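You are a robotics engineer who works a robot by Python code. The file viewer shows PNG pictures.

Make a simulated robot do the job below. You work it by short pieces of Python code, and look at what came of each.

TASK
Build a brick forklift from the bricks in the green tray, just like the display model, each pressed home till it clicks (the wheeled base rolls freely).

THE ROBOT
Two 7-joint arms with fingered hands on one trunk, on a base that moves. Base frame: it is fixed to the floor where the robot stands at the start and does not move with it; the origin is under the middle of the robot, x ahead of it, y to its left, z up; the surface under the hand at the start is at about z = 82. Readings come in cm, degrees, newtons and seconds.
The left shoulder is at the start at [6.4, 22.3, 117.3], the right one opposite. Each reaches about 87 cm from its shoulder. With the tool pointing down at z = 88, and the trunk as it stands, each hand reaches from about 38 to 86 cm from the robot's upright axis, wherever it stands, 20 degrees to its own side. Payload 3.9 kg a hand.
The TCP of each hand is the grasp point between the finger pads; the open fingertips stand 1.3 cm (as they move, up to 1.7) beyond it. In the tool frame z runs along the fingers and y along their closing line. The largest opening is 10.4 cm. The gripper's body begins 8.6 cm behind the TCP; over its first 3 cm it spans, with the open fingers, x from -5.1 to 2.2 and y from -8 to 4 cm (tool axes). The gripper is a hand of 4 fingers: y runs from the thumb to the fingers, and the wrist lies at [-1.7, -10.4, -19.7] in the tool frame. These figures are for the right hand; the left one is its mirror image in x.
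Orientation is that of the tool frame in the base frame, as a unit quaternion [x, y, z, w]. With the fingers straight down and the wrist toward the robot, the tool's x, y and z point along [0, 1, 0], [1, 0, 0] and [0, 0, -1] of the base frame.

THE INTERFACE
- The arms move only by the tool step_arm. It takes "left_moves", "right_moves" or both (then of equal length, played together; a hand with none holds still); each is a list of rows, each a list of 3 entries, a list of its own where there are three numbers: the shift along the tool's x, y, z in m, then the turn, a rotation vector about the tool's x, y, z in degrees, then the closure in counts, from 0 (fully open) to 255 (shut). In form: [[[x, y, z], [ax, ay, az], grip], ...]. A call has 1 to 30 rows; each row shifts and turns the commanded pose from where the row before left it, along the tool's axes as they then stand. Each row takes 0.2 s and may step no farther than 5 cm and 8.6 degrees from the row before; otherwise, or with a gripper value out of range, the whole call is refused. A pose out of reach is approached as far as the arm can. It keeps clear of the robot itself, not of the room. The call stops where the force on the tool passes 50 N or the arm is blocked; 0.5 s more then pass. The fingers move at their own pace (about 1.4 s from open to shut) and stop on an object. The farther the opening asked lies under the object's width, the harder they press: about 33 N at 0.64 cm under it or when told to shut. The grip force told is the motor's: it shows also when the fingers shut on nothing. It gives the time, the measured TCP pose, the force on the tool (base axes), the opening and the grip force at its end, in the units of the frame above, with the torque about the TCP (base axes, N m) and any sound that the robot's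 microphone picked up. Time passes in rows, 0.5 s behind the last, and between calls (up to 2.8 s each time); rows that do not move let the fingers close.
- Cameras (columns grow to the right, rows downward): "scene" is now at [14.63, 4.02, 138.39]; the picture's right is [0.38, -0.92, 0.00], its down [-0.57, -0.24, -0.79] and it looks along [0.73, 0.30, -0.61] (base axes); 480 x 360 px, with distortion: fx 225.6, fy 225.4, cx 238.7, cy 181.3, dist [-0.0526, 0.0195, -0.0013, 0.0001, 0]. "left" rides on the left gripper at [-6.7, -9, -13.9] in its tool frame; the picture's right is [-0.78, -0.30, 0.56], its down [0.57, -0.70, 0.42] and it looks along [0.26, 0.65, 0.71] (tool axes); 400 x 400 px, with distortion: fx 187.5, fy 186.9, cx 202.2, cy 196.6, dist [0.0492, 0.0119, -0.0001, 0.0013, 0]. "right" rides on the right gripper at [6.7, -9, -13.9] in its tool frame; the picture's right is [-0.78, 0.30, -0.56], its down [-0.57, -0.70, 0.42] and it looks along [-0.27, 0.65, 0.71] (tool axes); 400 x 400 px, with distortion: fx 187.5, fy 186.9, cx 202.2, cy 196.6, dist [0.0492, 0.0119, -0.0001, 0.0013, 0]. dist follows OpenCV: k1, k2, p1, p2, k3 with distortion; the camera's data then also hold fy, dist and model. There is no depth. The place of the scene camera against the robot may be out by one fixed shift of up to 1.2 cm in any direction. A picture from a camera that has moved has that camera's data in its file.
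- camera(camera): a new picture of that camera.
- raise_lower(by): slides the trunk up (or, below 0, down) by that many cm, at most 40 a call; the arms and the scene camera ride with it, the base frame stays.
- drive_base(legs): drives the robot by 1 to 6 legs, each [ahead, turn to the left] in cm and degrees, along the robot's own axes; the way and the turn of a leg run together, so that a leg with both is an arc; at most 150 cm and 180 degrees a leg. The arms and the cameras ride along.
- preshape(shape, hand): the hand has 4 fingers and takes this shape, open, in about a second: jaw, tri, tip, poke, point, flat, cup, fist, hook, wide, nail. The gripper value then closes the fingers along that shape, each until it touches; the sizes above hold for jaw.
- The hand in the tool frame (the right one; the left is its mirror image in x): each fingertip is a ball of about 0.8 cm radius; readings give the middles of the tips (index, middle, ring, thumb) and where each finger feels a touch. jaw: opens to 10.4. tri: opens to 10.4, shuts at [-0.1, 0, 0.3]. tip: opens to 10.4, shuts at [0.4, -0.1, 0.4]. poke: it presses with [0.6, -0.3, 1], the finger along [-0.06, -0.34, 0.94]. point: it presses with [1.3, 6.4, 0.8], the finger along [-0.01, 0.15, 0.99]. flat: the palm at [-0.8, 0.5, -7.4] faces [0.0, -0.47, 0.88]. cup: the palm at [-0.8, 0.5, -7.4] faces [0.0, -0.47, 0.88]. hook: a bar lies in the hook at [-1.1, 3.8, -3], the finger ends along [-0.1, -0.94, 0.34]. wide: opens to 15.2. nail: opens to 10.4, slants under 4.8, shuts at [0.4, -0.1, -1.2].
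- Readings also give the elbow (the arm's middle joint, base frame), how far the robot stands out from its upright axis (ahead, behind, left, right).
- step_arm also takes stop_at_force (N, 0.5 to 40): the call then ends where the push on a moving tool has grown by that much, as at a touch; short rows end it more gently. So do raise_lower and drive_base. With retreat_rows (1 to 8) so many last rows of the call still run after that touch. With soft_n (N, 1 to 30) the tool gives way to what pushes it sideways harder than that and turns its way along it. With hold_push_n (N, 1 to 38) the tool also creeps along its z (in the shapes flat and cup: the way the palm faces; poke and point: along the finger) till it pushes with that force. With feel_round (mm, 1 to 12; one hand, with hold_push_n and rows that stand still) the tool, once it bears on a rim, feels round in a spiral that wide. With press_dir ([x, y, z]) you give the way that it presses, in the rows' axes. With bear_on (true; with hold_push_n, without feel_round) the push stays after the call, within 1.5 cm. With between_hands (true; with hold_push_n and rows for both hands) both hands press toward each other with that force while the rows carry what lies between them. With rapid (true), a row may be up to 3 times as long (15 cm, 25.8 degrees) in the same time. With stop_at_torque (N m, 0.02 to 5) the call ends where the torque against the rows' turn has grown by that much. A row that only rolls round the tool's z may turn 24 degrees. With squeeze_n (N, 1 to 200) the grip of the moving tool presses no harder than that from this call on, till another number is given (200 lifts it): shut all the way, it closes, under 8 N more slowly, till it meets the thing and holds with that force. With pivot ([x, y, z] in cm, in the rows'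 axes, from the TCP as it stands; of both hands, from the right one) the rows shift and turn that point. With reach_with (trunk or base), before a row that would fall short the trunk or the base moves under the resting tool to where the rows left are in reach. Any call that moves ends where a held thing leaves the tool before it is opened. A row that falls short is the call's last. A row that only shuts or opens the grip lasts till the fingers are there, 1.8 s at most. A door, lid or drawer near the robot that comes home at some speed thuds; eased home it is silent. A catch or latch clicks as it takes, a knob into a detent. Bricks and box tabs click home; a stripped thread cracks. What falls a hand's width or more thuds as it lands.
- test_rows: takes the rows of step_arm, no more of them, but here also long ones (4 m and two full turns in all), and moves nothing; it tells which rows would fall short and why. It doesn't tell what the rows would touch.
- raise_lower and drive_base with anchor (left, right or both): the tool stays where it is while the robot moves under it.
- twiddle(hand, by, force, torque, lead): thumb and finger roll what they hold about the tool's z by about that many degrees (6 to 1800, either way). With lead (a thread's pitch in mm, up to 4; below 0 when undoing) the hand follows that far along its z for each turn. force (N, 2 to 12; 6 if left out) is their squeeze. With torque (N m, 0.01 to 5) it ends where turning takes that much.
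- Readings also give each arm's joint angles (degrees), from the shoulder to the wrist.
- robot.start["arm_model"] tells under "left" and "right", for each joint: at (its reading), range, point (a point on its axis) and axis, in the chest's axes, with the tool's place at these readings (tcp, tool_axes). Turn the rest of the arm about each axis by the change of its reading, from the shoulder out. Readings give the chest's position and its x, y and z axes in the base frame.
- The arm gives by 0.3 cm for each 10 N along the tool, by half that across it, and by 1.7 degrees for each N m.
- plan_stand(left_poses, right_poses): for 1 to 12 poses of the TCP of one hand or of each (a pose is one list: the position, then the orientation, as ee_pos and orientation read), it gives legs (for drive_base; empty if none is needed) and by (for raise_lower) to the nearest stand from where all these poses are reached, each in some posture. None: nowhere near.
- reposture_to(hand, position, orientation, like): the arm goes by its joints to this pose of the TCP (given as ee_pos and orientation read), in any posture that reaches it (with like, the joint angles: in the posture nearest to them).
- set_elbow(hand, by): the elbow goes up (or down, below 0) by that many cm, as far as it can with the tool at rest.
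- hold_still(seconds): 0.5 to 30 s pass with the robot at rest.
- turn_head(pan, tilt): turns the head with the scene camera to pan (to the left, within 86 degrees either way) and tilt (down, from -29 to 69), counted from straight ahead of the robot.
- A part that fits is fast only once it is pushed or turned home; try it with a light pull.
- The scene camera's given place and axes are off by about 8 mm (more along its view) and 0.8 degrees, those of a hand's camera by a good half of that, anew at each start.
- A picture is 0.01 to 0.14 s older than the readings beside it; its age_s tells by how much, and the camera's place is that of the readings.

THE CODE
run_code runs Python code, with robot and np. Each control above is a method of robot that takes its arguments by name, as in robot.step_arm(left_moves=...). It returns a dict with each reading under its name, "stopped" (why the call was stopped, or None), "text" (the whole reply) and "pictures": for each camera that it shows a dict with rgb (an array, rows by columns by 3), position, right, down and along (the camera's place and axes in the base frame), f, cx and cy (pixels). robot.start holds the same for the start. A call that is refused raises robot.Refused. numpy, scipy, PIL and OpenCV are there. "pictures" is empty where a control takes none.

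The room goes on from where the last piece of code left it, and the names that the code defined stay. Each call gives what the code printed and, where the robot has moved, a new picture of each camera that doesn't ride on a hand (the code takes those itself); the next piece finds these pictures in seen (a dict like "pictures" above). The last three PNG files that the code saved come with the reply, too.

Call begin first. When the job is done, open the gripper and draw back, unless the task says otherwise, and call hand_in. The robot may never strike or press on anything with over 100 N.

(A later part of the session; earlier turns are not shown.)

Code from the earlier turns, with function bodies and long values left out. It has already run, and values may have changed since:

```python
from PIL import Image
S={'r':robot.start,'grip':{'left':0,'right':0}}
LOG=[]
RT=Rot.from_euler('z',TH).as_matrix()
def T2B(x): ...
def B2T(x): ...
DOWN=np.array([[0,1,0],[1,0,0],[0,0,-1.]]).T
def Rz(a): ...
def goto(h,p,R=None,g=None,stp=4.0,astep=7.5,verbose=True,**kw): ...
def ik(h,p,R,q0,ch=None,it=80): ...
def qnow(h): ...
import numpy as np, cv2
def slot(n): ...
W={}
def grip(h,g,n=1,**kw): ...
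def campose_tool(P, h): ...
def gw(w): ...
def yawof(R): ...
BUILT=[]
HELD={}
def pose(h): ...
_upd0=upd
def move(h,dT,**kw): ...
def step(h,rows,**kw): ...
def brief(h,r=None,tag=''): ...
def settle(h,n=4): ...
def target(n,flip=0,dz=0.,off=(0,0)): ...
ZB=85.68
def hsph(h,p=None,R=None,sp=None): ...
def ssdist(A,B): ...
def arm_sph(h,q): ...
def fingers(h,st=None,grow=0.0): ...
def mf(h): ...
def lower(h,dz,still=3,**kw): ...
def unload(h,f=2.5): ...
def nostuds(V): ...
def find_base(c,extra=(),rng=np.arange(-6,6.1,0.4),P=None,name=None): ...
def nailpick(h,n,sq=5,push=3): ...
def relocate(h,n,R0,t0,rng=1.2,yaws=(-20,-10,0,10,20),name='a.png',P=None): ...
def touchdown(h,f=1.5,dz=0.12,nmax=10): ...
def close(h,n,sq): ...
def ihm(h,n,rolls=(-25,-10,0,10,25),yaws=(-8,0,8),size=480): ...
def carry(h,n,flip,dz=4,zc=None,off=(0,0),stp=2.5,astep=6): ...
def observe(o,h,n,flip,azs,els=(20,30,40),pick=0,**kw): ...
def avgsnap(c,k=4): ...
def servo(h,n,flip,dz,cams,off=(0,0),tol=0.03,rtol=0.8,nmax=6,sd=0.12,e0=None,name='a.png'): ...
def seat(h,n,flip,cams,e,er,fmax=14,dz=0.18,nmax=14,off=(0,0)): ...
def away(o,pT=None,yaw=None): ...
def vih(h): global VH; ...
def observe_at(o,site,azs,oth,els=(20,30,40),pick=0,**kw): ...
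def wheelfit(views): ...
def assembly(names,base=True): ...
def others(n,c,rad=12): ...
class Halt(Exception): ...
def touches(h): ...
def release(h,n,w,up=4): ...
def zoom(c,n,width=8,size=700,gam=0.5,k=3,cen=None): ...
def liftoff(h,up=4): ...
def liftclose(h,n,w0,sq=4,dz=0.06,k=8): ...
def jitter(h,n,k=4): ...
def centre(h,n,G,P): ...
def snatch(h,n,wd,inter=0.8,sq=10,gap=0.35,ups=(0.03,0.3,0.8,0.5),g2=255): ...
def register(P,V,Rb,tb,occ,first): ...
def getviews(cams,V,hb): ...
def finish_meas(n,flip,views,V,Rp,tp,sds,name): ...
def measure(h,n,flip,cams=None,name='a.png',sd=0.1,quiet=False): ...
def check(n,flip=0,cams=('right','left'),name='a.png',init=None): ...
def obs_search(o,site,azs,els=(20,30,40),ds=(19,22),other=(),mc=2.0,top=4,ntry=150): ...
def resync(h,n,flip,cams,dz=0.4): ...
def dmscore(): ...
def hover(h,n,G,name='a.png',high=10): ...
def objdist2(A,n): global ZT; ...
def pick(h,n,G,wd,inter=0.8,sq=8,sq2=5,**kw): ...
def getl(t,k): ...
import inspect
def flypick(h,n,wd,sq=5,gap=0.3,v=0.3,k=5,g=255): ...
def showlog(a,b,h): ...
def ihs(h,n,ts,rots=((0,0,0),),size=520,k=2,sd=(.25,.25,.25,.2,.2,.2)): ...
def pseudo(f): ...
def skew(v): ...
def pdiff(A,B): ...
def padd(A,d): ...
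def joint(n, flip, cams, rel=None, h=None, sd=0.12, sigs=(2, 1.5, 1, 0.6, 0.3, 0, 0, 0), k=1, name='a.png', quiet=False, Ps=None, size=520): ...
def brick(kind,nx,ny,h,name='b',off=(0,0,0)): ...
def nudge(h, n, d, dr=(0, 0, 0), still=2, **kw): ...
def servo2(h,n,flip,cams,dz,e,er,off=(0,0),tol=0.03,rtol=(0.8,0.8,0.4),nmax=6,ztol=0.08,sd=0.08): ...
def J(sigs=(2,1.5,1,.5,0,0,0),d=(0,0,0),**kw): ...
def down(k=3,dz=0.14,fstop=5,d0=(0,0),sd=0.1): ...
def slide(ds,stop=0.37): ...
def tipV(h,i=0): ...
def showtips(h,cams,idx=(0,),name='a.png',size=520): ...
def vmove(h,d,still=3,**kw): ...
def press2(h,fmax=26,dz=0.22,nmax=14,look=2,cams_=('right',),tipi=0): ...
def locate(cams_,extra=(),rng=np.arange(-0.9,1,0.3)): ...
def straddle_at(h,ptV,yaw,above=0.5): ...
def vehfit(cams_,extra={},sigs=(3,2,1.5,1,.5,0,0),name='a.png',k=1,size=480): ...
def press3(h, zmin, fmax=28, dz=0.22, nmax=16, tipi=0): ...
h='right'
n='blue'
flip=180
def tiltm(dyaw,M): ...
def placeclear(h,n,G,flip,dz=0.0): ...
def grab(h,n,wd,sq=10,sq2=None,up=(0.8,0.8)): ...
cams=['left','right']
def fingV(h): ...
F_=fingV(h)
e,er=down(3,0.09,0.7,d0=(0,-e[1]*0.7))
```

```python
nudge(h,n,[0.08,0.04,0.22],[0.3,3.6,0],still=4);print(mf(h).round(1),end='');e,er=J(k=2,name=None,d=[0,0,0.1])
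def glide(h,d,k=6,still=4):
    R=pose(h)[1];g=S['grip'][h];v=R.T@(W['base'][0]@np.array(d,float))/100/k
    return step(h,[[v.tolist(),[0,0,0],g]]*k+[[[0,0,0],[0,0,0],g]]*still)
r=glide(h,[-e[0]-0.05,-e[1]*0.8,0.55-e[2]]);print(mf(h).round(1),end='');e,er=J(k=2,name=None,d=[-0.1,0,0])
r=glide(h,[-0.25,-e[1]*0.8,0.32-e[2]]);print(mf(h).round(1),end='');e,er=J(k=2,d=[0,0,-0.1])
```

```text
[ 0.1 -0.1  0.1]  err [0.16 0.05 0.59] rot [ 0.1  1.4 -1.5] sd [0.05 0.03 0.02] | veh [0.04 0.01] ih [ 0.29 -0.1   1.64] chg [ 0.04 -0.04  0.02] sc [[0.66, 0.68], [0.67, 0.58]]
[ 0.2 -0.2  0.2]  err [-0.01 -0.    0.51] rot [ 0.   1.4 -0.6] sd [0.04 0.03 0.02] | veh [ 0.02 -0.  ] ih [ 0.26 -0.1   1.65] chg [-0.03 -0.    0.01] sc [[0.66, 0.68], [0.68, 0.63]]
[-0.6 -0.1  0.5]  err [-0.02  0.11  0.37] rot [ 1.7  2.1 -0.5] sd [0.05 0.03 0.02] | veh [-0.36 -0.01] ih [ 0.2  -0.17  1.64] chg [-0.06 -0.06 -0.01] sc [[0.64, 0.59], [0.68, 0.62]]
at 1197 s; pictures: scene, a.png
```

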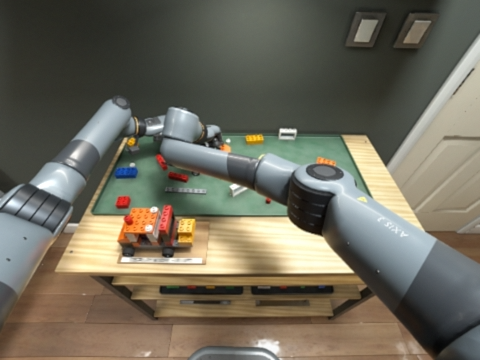

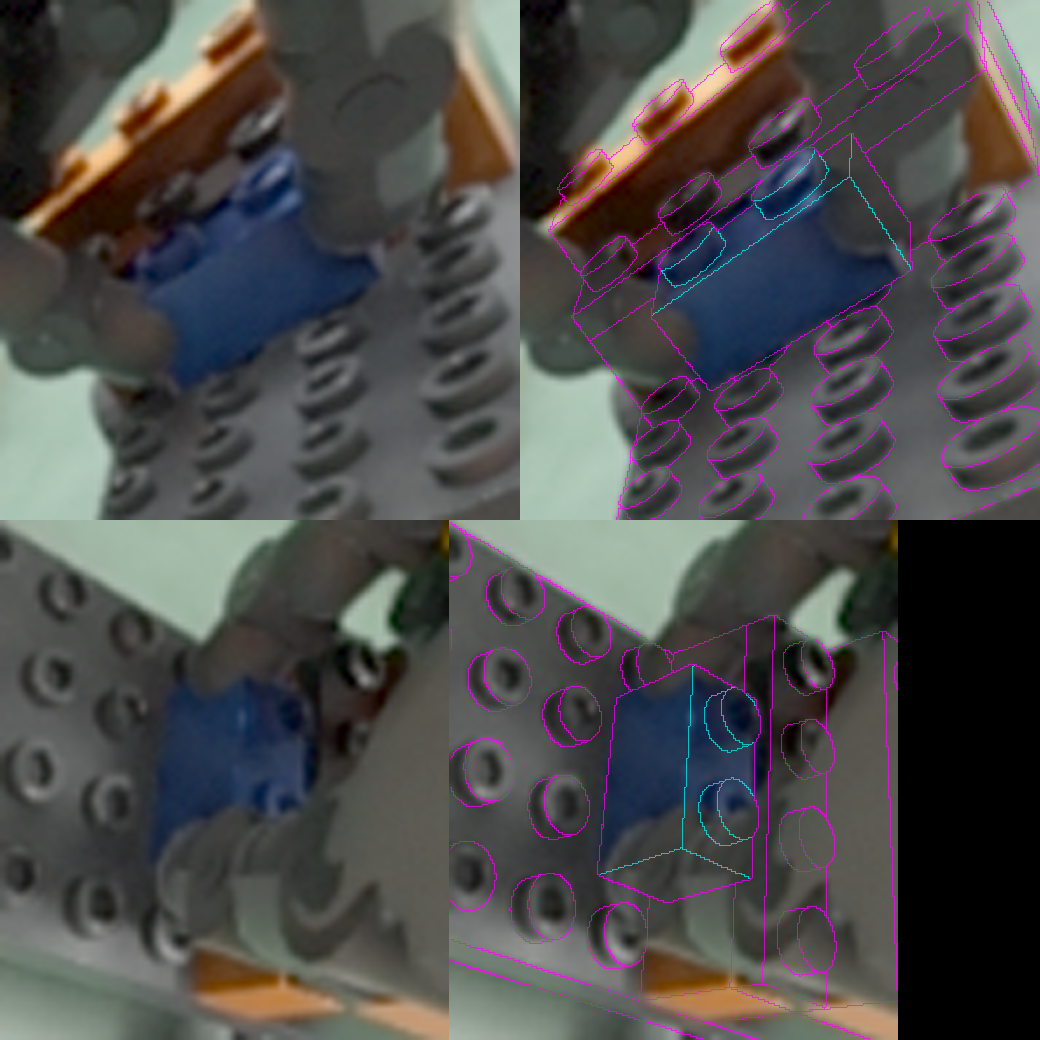

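```python
def probe(d,k=4,**kw):
    r=glide(h,d,k=k,still=5);print(d,'F',(W['base'][0].T@T2B(mf(h))).round(1),'w',r[h+'_gripper_width'],r.get('heard',''),end='');return J(k=2,sigs=(1.5,1,.5,0,0,0),**kw)
e,er=probe([-0.03,-0.12,0],name=None)
e,er=probe([-0.03,-e[1]-0.03,-0.06])
```

```text
[-0.03, -0.12, 0] F [0.1 1.4 0.5] w 1.33   err [-0.04  0.11  0.38] rot [ 2.   2.4 -0.5] sd [0.05 0.03 0.02] | veh [ 0.03 -0.05] ih [ 0.18 -0.19  1.63] chg [-0.02 -0.03 -0.01] sc [[0.64, 0.61], [0.68, 0.6]]
[-0.03, np.float64(-0.13984565134869287), -0.06] F [-0.3  1.   0.4] w 1.35   err [-0.04  0.13  0.37] rot [ 2.5  2.3 -0.7] sd [0.05 0.03 0.02] | veh [ 0.   -0.09] ih [ 0.18 -0.21  1.64] chg [-0.01 -0.02  0.01] sc [[0.65, 0.6], [0.68, 0.63]]
at 1201 s; pictures: scene, a.png
```

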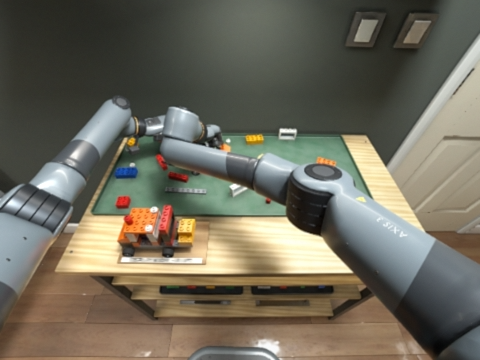

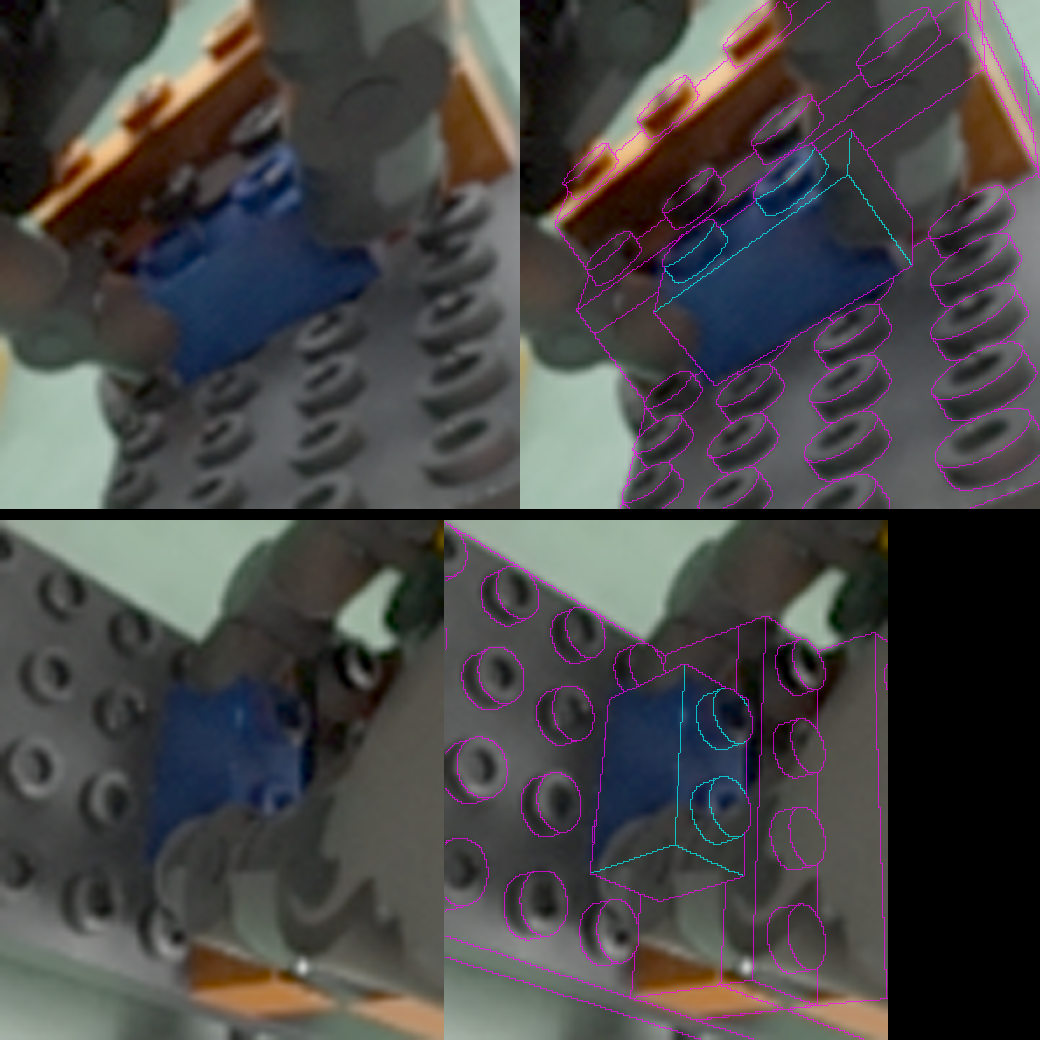

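```python
e,er=probe([0,0.12,0],name=None)
for i in range(6):
    e,er=down(1,0.16,30)
    if S['r'].get('heard') or mf(h)[2]>9 or er[1]>8 or abs(e[0])>0.25: break
```

```text
[0, 0.12, 0] F [-0.2 -0.9  0.6] w 1.36   err [-0.03  0.13  0.39] rot [ 2.1  2.7 -1.4] sd [0.05 0.03 0.02] | veh [-0.08  0.01] ih [ 0.2  -0.18  1.61] chg [ 0.02  0.04 -0.03] sc [[0.64, 0.61], [0.68, 0.61]]
 F [0.1 0.2 2.4] w 1.41 touch z [0.51, 0.36]   err [0.02 0.09 0.37] rot [ 1.9  3.  -1.8] sd [0.05 0.03 0.02] | veh [0.04 0.  ] ih [ 0.22 -0.08  1.58] chg [ 0.02  0.1  -0.04] sc [[0.63, 0.6], [0.69, 0.57]]
 F [0.2 0.7 3.8] w 1.42 touch z [0.47, 0.38]   err [0.04 0.06 0.32] rot [ 0.9  4.3 -1.5] sd [0.05 0.03 0.02] | veh [-0.06  0.19] ih [ 0.18 -0.06  1.54] chg [-0.03  0.03 -0.03] sc [[0.64, 0.62], [0.69, 0.56]]
 F [0.1 1.2 4.7] w 1.43 touch z [0.54, 0.42]   err [0.02 0.02 0.19] rot [ 0.5  5.1 -1.5] sd [0.06 0.03 0.02] | veh [-0.04 -0.  ] ih [ 0.15 -0.03  1.53] chg [-0.03  0.03 -0.02] sc [[0.62, 0.59], [0.68, 0.54]]
 F [-0.   1.4  7.2] w 1.5 touch z [0.54, 0.62]   err [0.02 0.02 0.18] rot [ 0.4  6.6 -1.7] sd [0.05 0.03 0.02] | veh [-0.11 -0.  ] ih [0.1 0.  1.5] chg [-0.05  0.03 -0.03] sc [[0.62, 0.58], [0.68, 0.57]]
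 F [-0.2  0.9  9.6] w 1.49 touch z [0.51, 0.62]   err [-0.01  0.04  0.16] rot [ 1.6  7.7 -0.7] sd [0.05 0.03 0.02] | veh [-0.07 -0.21] ih [0.05 0.03 1.51] chg [-0.05  0.02  0.01] sc [[0.59, 0.51], [0.69, 0.6]]
at 1208 s; pictures: scene, a.png
```

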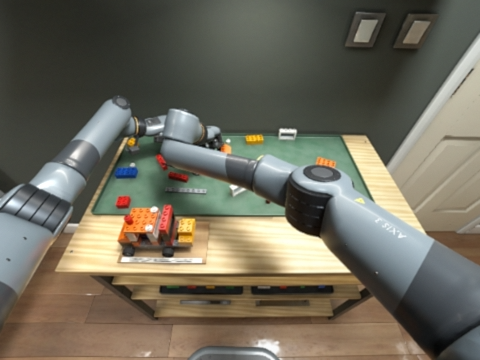

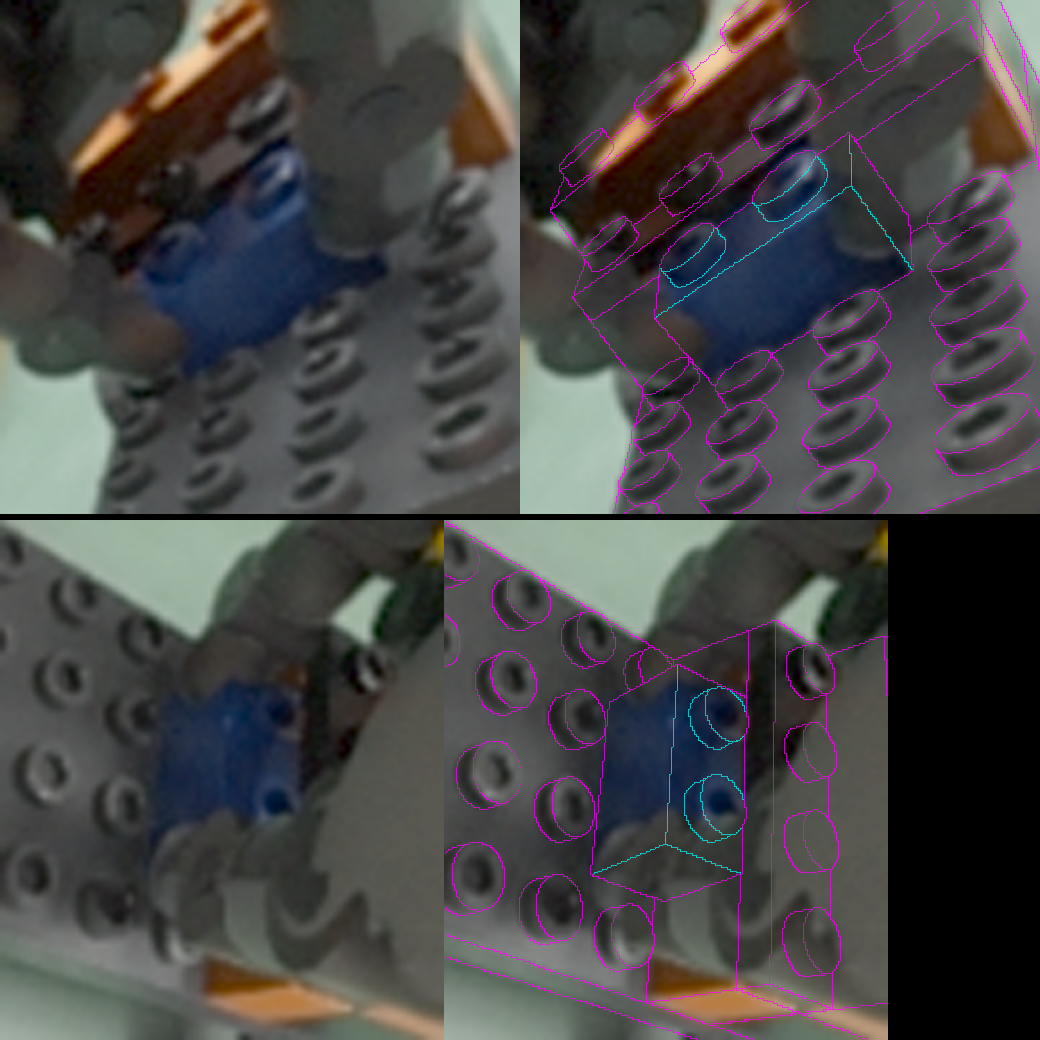

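```python
r=nudge(h,n,[0,0.05,0.2],still=3);print(mf(h))
for i in range(3):
    r=nudge(h,n,[0,0,0],[0,-3,0],still=4);print('F',(W['base'][0].T@T2B(mf(h))).round(1),'w',r[h+'_gripper_width'],touches(h),r.get('heard',''),end='');e,er=J(k=2,sigs=(2,1.5,1,.5,0,0,0))
    if r.get('heard') or er[1]<1: break
```

```text
[-0.2   0.1   6.03]
F [0.1 0.9 6. ] w 1.49 [[0.81, 1.63, 0.45], [-0.14, -1.67, 0.54]]   err [-0.06  0.05  0.17] rot [ 1.5  6.9 -0.8] sd [0.05 0.03 0.02] | veh [-0.04 -0.  ] ih [-0.01  0.05  1.53] chg [-0.06  0.03  0.01] sc [[0.63, 0.62], [0.69, 0.59]]
F [0.  0.4 6.5] w 1.49 [[0.85, 1.58, 0.53], [-0.08, -1.57, 0.62]]   err [-0.08  0.09  0.15] rot [ 2.2  4.9 -1. ] sd [0.05 0.03 0.02] | veh [0.02 0.01] ih [-0.03  0.05  1.56] chg [-0.02 -0.01  0.03] sc [[0.64, 0.61], [0.68, 0.61]]
F [-0.1  0.3  5.9] w 1.49 [[0.83, 1.59, 0.52], [-0.05, -1.59, 0.59]]   err [-0.04  0.04  0.13] rot [ 1.   1.3 -0.6] sd [0.04 0.03 0.02] | veh [-0.04 -0.01] ih [0.01 0.08 1.57] chg [0.04 0.04 0.01] sc [[0.65, 0.66], [0.67, 0.69]]
at 1212 s; pictures: scene, a.png
```

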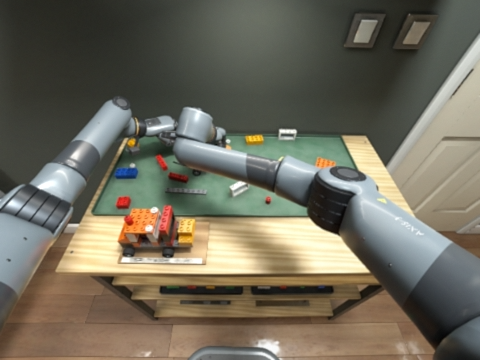

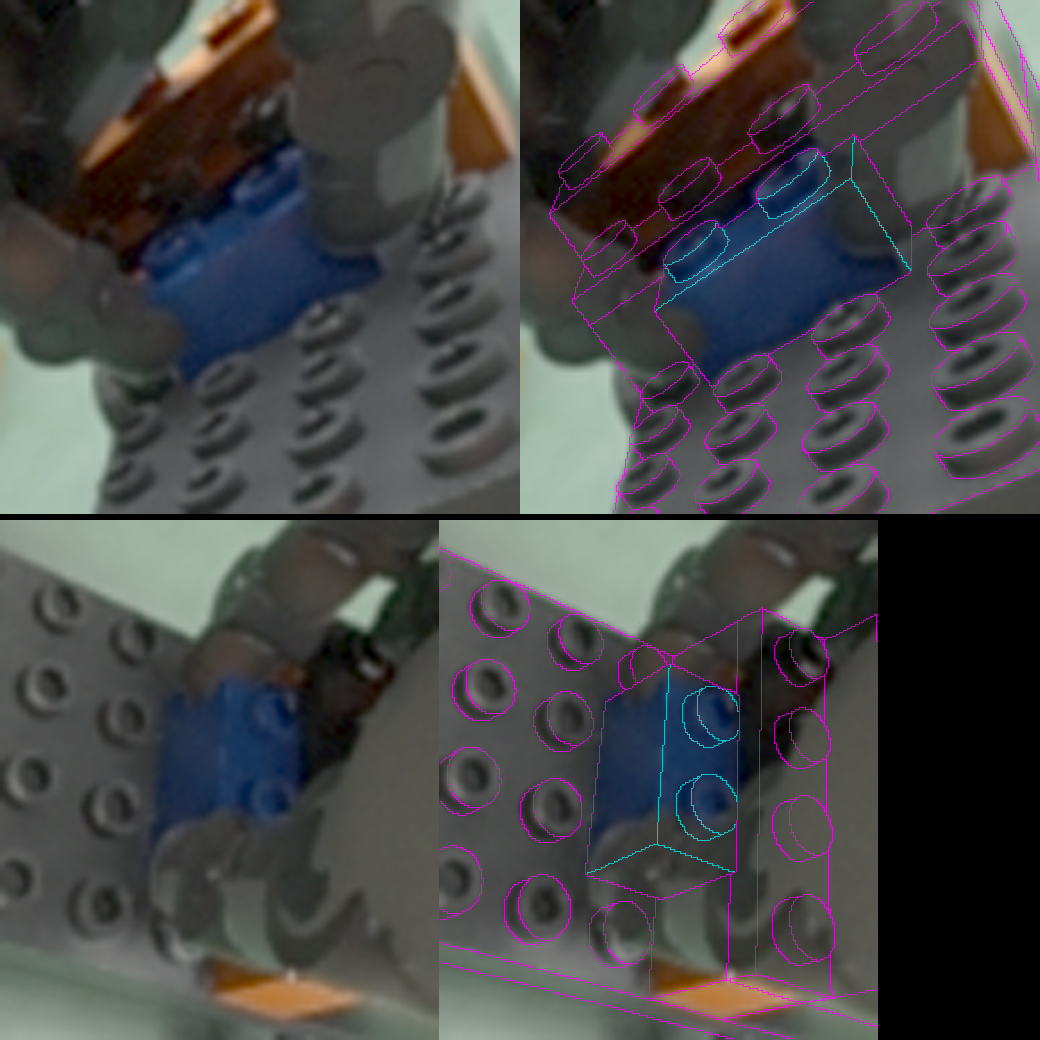

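```python
for i in range(3):
    e,er=down(1,0.16,30)
    if S['r'].get('heard') or mf(h)[2]>11 or er[1]>6: break
print(touches(h),fingV(h)[[0,40]])
```

```text
F [0.1 0.  7.5] w 1.46 touch z [0.53, 0.59]   err [-0.05  0.04  0.13] rot [ 0.6  1.  -0.5] sd [0.04 0.02 0.02] | veh [0.13 0.01] ih [0.05 0.09 1.58] chg [0.04 0.01 0.  ] sc [[0.65, 0.68], [0.66, 0.61]]
 F [-0.2  0.3 10.5] w 1.46 touch z [0.53, 0.73]   err [-0.02  0.06  0.15] rot [ 0.8  0.2 -0.4] sd [0.04 0.03 0.02] | veh [-0.   -0.01] ih [0.07 0.09 1.56] chg [ 0.02 -0.   -0.02] sc [[0.65, 0.65], [0.67, 0.61]]
 F [ 0.1  2.2 12. ] w 1.45 touch z [0.54, 0.67]   err [-0.    0.06  0.14] rot [0.8 0.3 0.3] sd [0.04 0.03 0.02] | veh [0.02 0.08] ih [0.09 0.05 1.55] chg [ 0.01 -0.03 -0.  ] sc [[0.66, 0.64], [0.66, 0.63]]
[[0.77, 1.61, 0.54], [-0.15, -1.76, 0.67]] [[-0.46 -1.77  1.21  0.85]
 [-0.43  1.81  1.28  0.85]]
at 1216 s; pictures: scene, a.png
```

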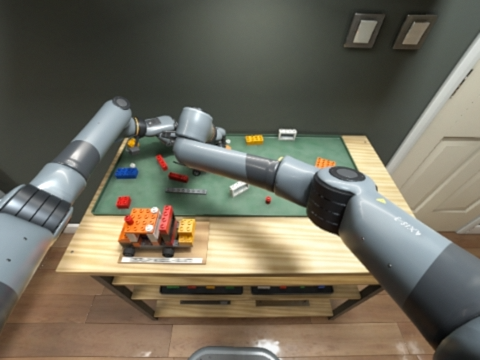

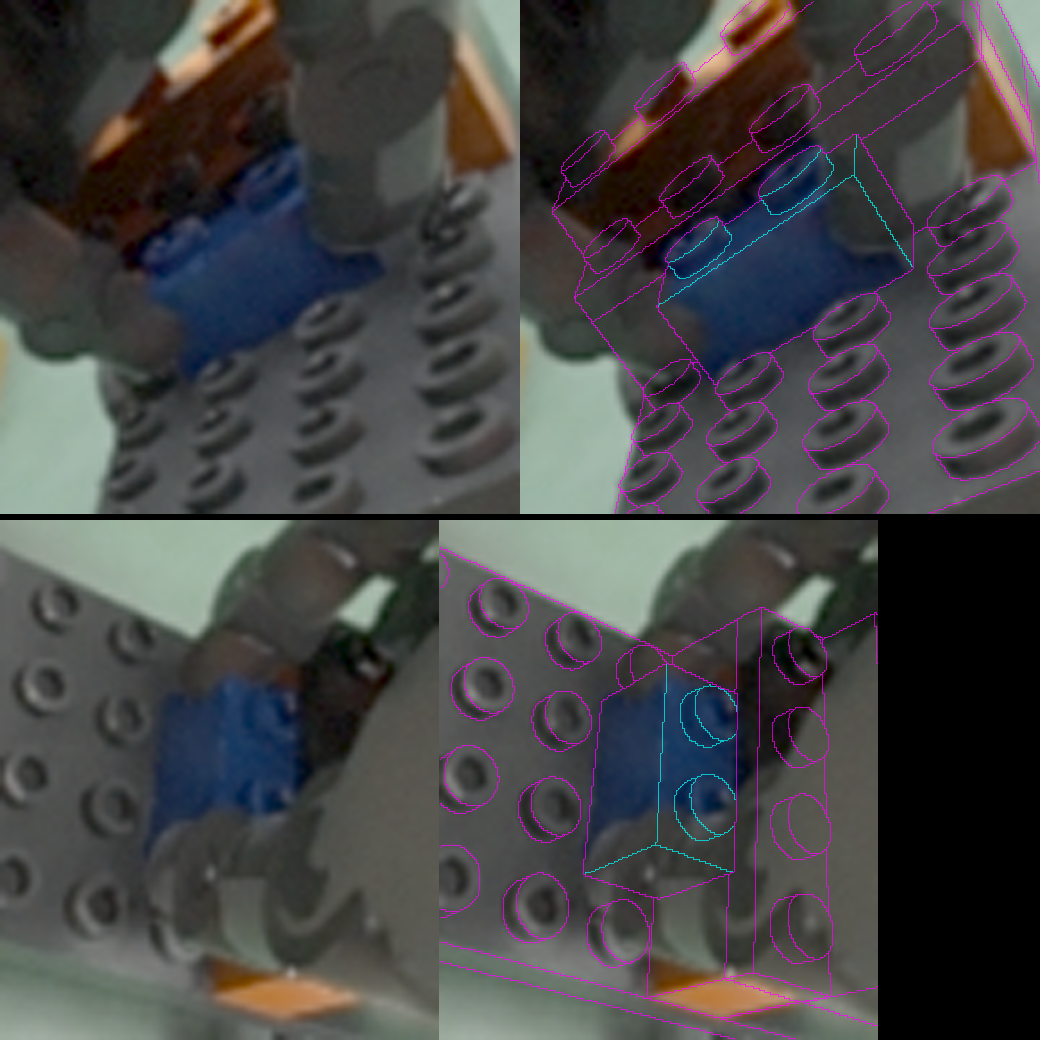

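```python
def letgo(h,n,w,up=3,rise=0.0):
    unload(h,0.6);k0=len(LOG);R=pose(h)[1]
    step(h,[[(R.T@[0,0,rise/200]).tolist(),[0,0,0],gw(w)]]*2+[[[0,0,0],[0,0,0],gw(w)]]*4);settle(h,4);brief(h,tag='  opened')
    snd=[getl(t,'heard') for t in LOG[k0:] if getl(t,'heard')]
    if touches(h) or snd: print(snd);raise Halt('finger still touches or a sound came')
    HELD.pop(n,None)
    for d in (0.5,0.9):
        lower(h,-d,still=6)
        if touches(h) or mf(h)[2]<-0.6 or any('heard' in t for t in LOG[k0:]): brief(h);raise Halt('something hangs on')
    if up>1.5: move(h,[0,0,up-1.4],stp=1.5,verbose=False,stop_at_force=4);settle(h,2)
    W[n]=(np.eye(3),np.zeros(3))
letgo(h,n,4.3,up=2.8,rise=0.2)
e,er=joint(n,flip,cams,rel=S['rel'],k=2)
```

```text
T [81.97  8.35 87.27] F [-0.8  0.4 -0.3] M [-0.03 -0.01  0.  ] w 1.52 gf 8.5 tips [[0.8, 1.78, 0.5], [-1.04, -0.25, -5.8], [-0.1, -1.78, 0.36]] {'mean force': [0.36, 0.14, 0.9], 'touch': [[0.9, 1.43, 0.47], None, None, [0.02, -1.57, 0.34]]} 
  opened T [82.02  8.35 87.47] F [ 0.6 -0.6  0.3] M [-0.02 -0.03 -0.01] w 4.24 gf 0.0 tips [[0.86, 2.81, 0.44], [-1.15, -0.41, -4.54], [-0.01, -3.02, 0.28]] {'mean force': [-0.31, 0.23, -0.07]} 
  err [-0.08 -0.01  0.11] rot [ 0.1  1.8 -0.4] sd [0.03 0.01 0.01] | veh [-0.02  0.  ] ih  chg  sc [[0.67, 0.65], [0.65, 0.6]]
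at 1224 s; pictures: scene, a.png
```

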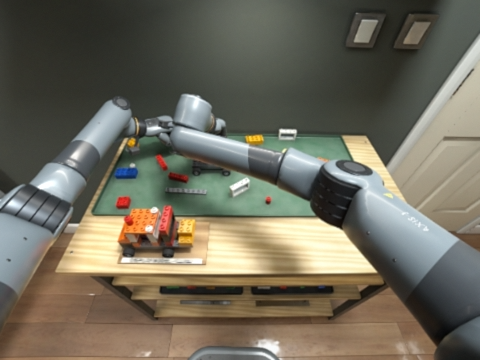

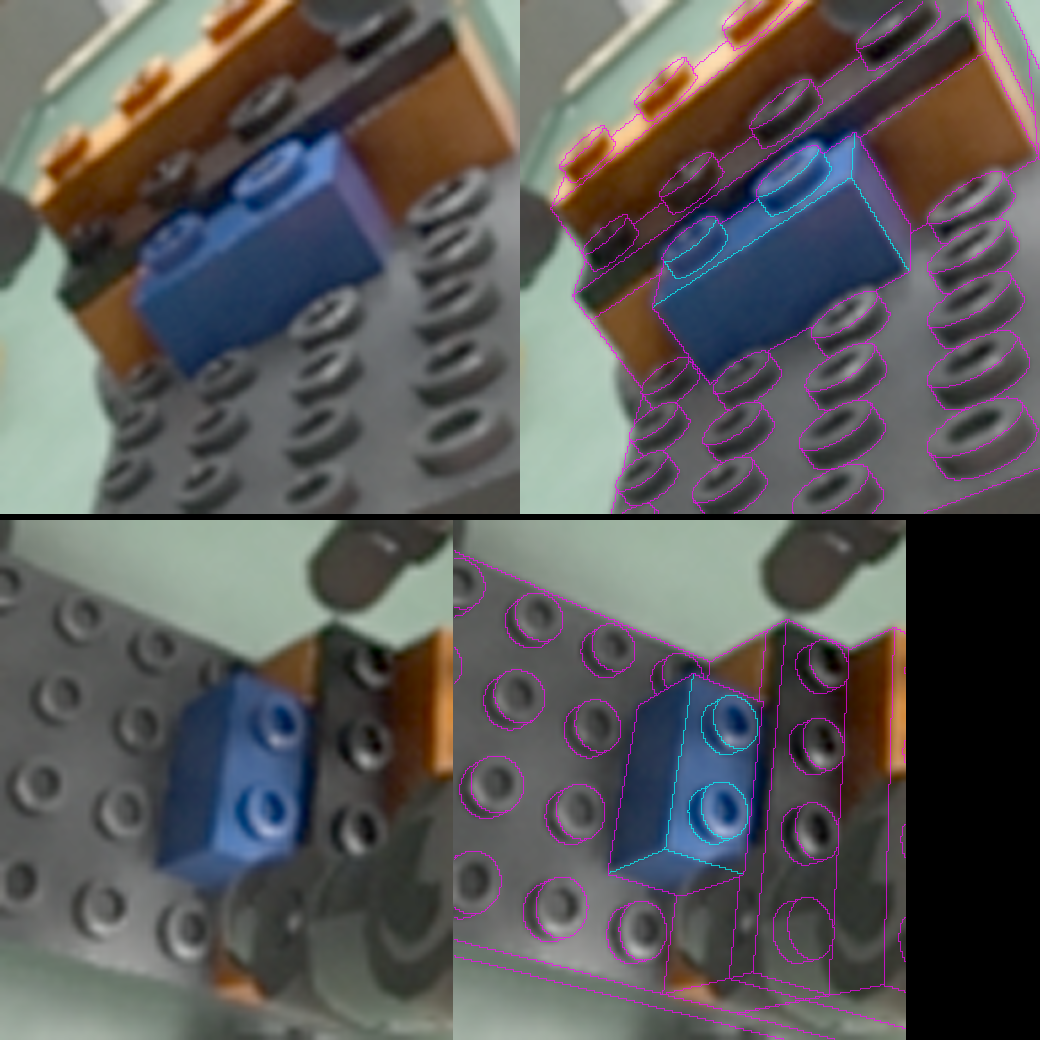

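```python
def two_at(h,ptV,lineyaw,w=0.2,above=0.5,lean=np.eye(3)):
    # thumb and index tips side by side along lineyaw (vehicle frame), over ptV
    grip(h,gw(w),squeeze_n=3);settle(h,3)
    Rb,tb=W['base'];ft=np.array(S['r'][h+'_fingertips']);c=(ft[0]+ft[3])/2;d=ft[0]-ft[3];sk=np.degrees(np.arctan2(d[0],d[1]))
    R=Rb@lean@Rz(lineyaw-sk)@DOWN
    p=tb+Rb@np.array(ptV,float)+[0,0,1.0+above]-R@c;p0=pose(h)[0];o='left' if h=='right' else 'right'
    q,e_,m=ik(h,p,R,qnow(h));dd=ssdist(np.r_[hsph(h,p,R),arm_sph(h,q)],np.r_[hsph(o),arm_sph(o,qnow(o))]);print('two',B2T(p),'yaw %.0f'%yawof(R@DOWN.T),q.round(),round(e_,2),round(m),'other %.1f'%dd,'span %.2f'%np.linalg.norm(d))
    if e_>0.3 or dd<1: raise Halt('reach')
    goto(h,[p[0],p[1],max(p[2]+0.8,p0[2])],R,verbose=False,stop_at_force=5);goto(h,p,R,verbose=False,stop_at_force=4);settle(h,2)
move(h,[0,0,1],verbose=False)
two_at(h,[-0.78,0,2.43],-90)
vehfit(['right'],{'blue':0.1},name=None,sigs=(2,1.2,.6,0,0));T2=np.array([tipV(h,i) for i in (0,3)]);print(T2);c=T2.mean(0)
vmove(h,[-0.78-c[0],-c[1],-0.2])
s=press3(h,2.6,fmax=14,dz=0.18)
Image.fromarray(zoom('left',n,width=10,size=700,k=1,gam=0.45,cen=target(n)[1]+[0,0,1.8])).save('a.png')
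```

```text
two [81.95  7.92 90.04] yaw -21 [ 73.   8. -70.  60.  35. -83.  89.] 0.0 31 other 8.8 span 2.22
  veh right [82.14  9.16 85.68] yaw 90.9 [0.62]
[[-0.92 -0.65  3.94]
 [-0.99  1.36  4.1 ]]
  F [-0.   0.2 -0. ] tipV [-0.65 -0.96  3.48] w 0.09 touch [] [] 
  F [-0.1  0.2  0. ] tipV [-0.74 -1.05  3.29] w 0.09 touch [] [] 
  F [ 0.6 -0.2  0.8] tipV [-0.59 -1.1   3.1 ] w 0.09 touch [[0.54, 0.96, 1.32]] [] 
  F [-0.2  0.4  2.9] tipV [-0.62 -0.95  3.15] w 0.21 touch [[0.68, 0.88, 1.3], [-0.38, -1.22, 1.18]] [] 
  F [0.2 0.8 4.2] tipV [-0.59 -0.94  3.05] w 0.17 touch [[0.62, 0.78, 1.34]] [] 
  F [0.  0.8 7.2] tipV [-0.59 -1.01  2.97] w 0.35 touch [[0.53, 0.82, 1.22]] [] 
  F [ 0.1  1.5 10. ] tipV [-0.58 -1.03  2.98] w 0.19 touch [[0.53, 0.79, 1.26]] [] 
  F [ 0.5  1.5 12.5] tipV [-0.5  -0.93  2.96] w 0.49 touch [[0.49, 0.89, 1.26], [-0.04, -1.02, 1.06]] [] 
  F [-0.3  2.2 13.1] tipV [-0.57 -0.97  3.01] w 0.29 touch [[0.42, 0.93, 1.12], [-0.12, -0.92, 1.06]] [] 
  F [-0.   2.3 15.7] tipV [-0.57 -0.97  2.97] w 0.36 touch [[0.42, 0.87, 1.07], [-0.1, -0.93, 1.0]] []
at 1240 s; pictures: scene, a.png
```

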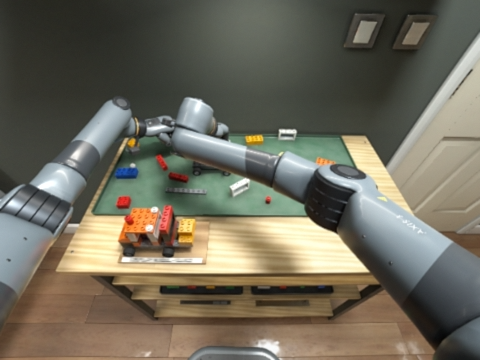

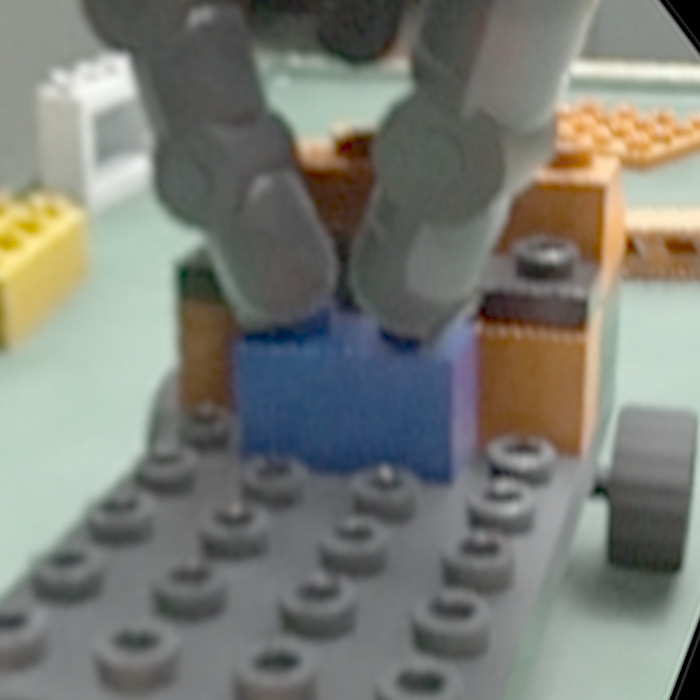

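```python
print([(i,getl(t,'clock'),getl(t,'heard')) for i,t in enumerate(LOG) if getl(t,'heard')])
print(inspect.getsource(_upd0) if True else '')
e,er=joint(n,flip,cams,rel=(Rz(flip),slot(n)+[0,0,0.05]),k=3)
print(S['Ps'][0]['state']['text'][:300] if 'text' in S['Ps'][0]['state'] else S['Ps'][0]['state'].keys())
```

```text
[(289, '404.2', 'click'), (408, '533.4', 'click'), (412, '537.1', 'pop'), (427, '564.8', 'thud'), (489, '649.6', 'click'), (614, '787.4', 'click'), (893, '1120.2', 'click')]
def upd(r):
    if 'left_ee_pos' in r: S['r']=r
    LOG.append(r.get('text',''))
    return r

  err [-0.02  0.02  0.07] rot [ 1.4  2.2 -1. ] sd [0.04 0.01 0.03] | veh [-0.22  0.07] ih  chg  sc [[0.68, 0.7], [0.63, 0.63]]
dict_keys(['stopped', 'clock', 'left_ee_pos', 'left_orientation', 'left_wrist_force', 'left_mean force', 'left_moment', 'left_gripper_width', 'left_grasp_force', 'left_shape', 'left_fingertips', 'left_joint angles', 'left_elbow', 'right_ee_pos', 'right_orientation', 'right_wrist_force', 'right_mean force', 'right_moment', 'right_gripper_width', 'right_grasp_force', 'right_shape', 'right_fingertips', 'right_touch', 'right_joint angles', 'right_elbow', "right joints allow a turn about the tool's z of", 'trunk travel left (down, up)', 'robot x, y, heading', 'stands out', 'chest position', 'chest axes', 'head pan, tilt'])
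at 1240 s; pictures: a.png
```

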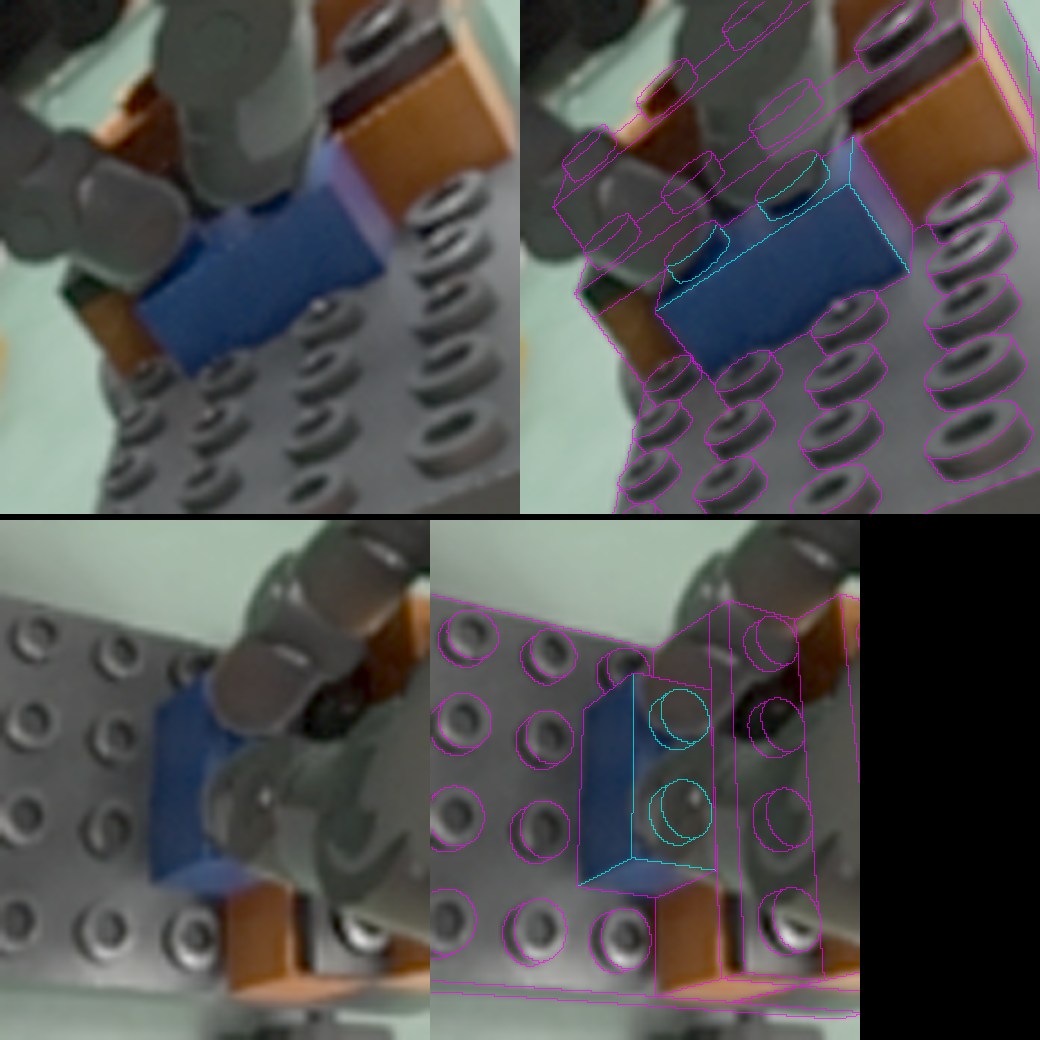

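```python
unload(h,0.5);vmove(h,[0,0,0.7]);print(mf(h),touches(h))
e,er=joint(n,flip,['right','left'],rel=S['rel'],k=2,name=None)
def tipsV(h,idx=(0,3)):
    # fingertips in the vehicle frame as the hand's own camera sees the vehicle
    i=[P['cam'] for P in S['Ps']].index(h);p,R=campose_tool(S['Ps'][i],h);Rb,tb=S['X'][i];return np.array([Rb.T@(p+R@np.array(S['r'][h+'_fingertips'][k])-tb) for k in idx])
T2=tipsV(h);print(T2);c=T2.mean(0)
vmove(h,[-0.88-c[0],0.08-c[1],0]);e,er=joint(n,flip,['right','left'],rel=S['rel'],k=1,name=None);print(tipsV(h))
s=press3(h,2.6,fmax=18,dz=0.2)
e,er=joint(n,flip,['right','left'],rel=S['rel'],k=2);print(tipsV(h))
```

```text
EXTRA {'heard': 'click'}
 T [82.3   8.08 88.54] F [-0.1  0.   0. ] M [ 0.02 -0.03  0.  ] w 0.18 gf 0.0 tips [[0.67, 0.89, 0.52], [-1.15, -0.41, -4.54], [0.1, -1.02, 0.32]] {'mean force': [-0.19, -0.03, 1.31]} 
[-0.11 -0.09  0.26] []
  err [ 0.2  -0.19  0.13] rot [-2.  -2.5 -4.5] sd [0.14 0.07 0.08] | veh [-0.55 -0.03] ih  chg  sc [[0.64, 0.46], [0.39, 0.27]]
[[-0.07 -1.    3.45]
 [ 0.13  0.98  3.67]]
  err [ 0.52 -0.06  0.19] rot [ -3.3  -7.5 -11.7] sd [0.1  0.05 0.06] | veh [ 0.1  -0.09] ih  chg  sc [[0.65, 0.54], [0.41, 0.27]]
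[[-0.9  -1.    3.22]
 [-0.7   0.98  3.45]]
  F [ 0.3  0.1 -0.2] tipV [-1.04 -0.97  2.91] w 0.18 touch [] [] 
  F [-0.2 -0.4 -0. ] tipV [-1.01 -1.15  2.63] w 0.18 touch [] [] 
  F [ 0.4  0.1 -0.5] tipV [-0.99 -1.12  2.49] w 0.18 touch [] [] 
  too deep
  err [0.75 0.18 0.26] rot [ -0.8  -7.  -14.5] sd [0.09 0.04 0.06] | veh [-0.12 -0.08] ih  chg  sc [[0.65, 0.57], [0.41, 0.3]]
[[-0.81 -0.96  2.78]
 [-0.63  1.02  3.  ]]
at 1245 s; pictures: scene, a.png
```

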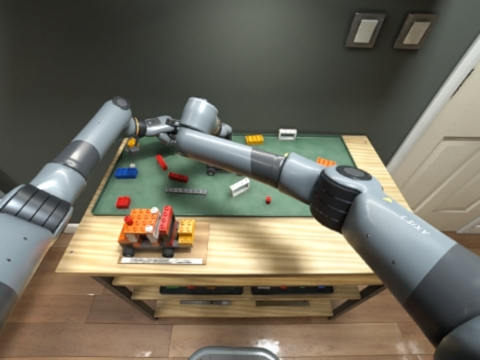

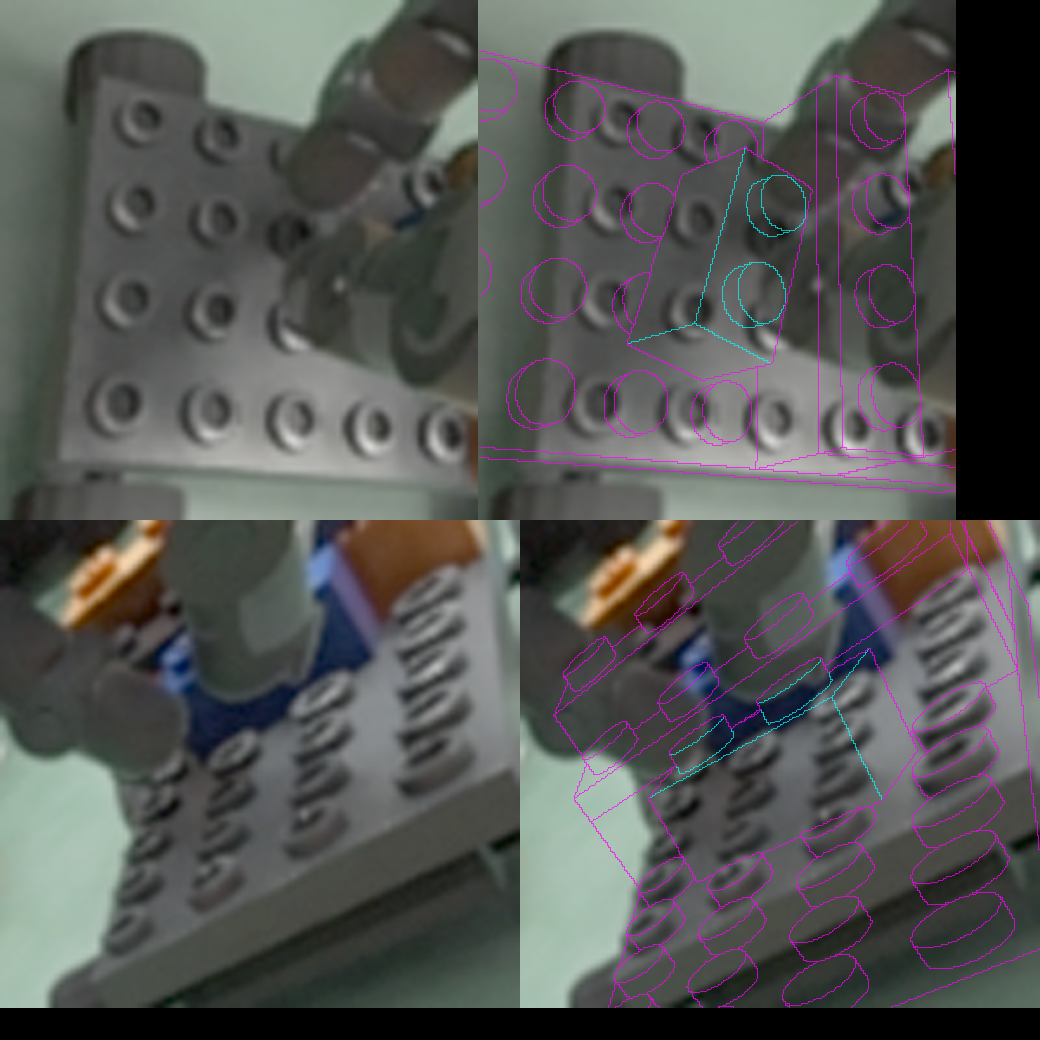

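```python
move(h,[0,0,5],verbose=False,stop_at_force=3);settle(h,2);BUILT.append('blue')
W['base']=(RT@Rz(91.2),T2B([82.1,8.9,ZB]))
find_base('left',rng=np.arange(-7,0.1,0.3));vehfit(['left','right'])
e,er=joint(n,flip,['left','right'],rel=(Rz(flip),slot(n)+[0,0,0.0]),k=2,name='b.png')
```

```text
base [82.2   4.2  85.68] yaw 91.2 coarse -5.5 rolled [-4.7  -0.01] [0.6] col 762
  veh left [82.2   4.2  85.68] yaw 91.2 [0.61]
  veh right [82.21  4.31 85.68] yaw 91.2 [0.66]
  err [0.18 0.04 0.16] rot [ 0.3  3.9 -1.2] sd [0.05 0.01 0.02] | veh [-0.04 -0.  ] ih  chg  sc [[0.64, 0.69], [0.66, 0.29]]
at 1248 s; pictures: scene, a.png, b.png
```

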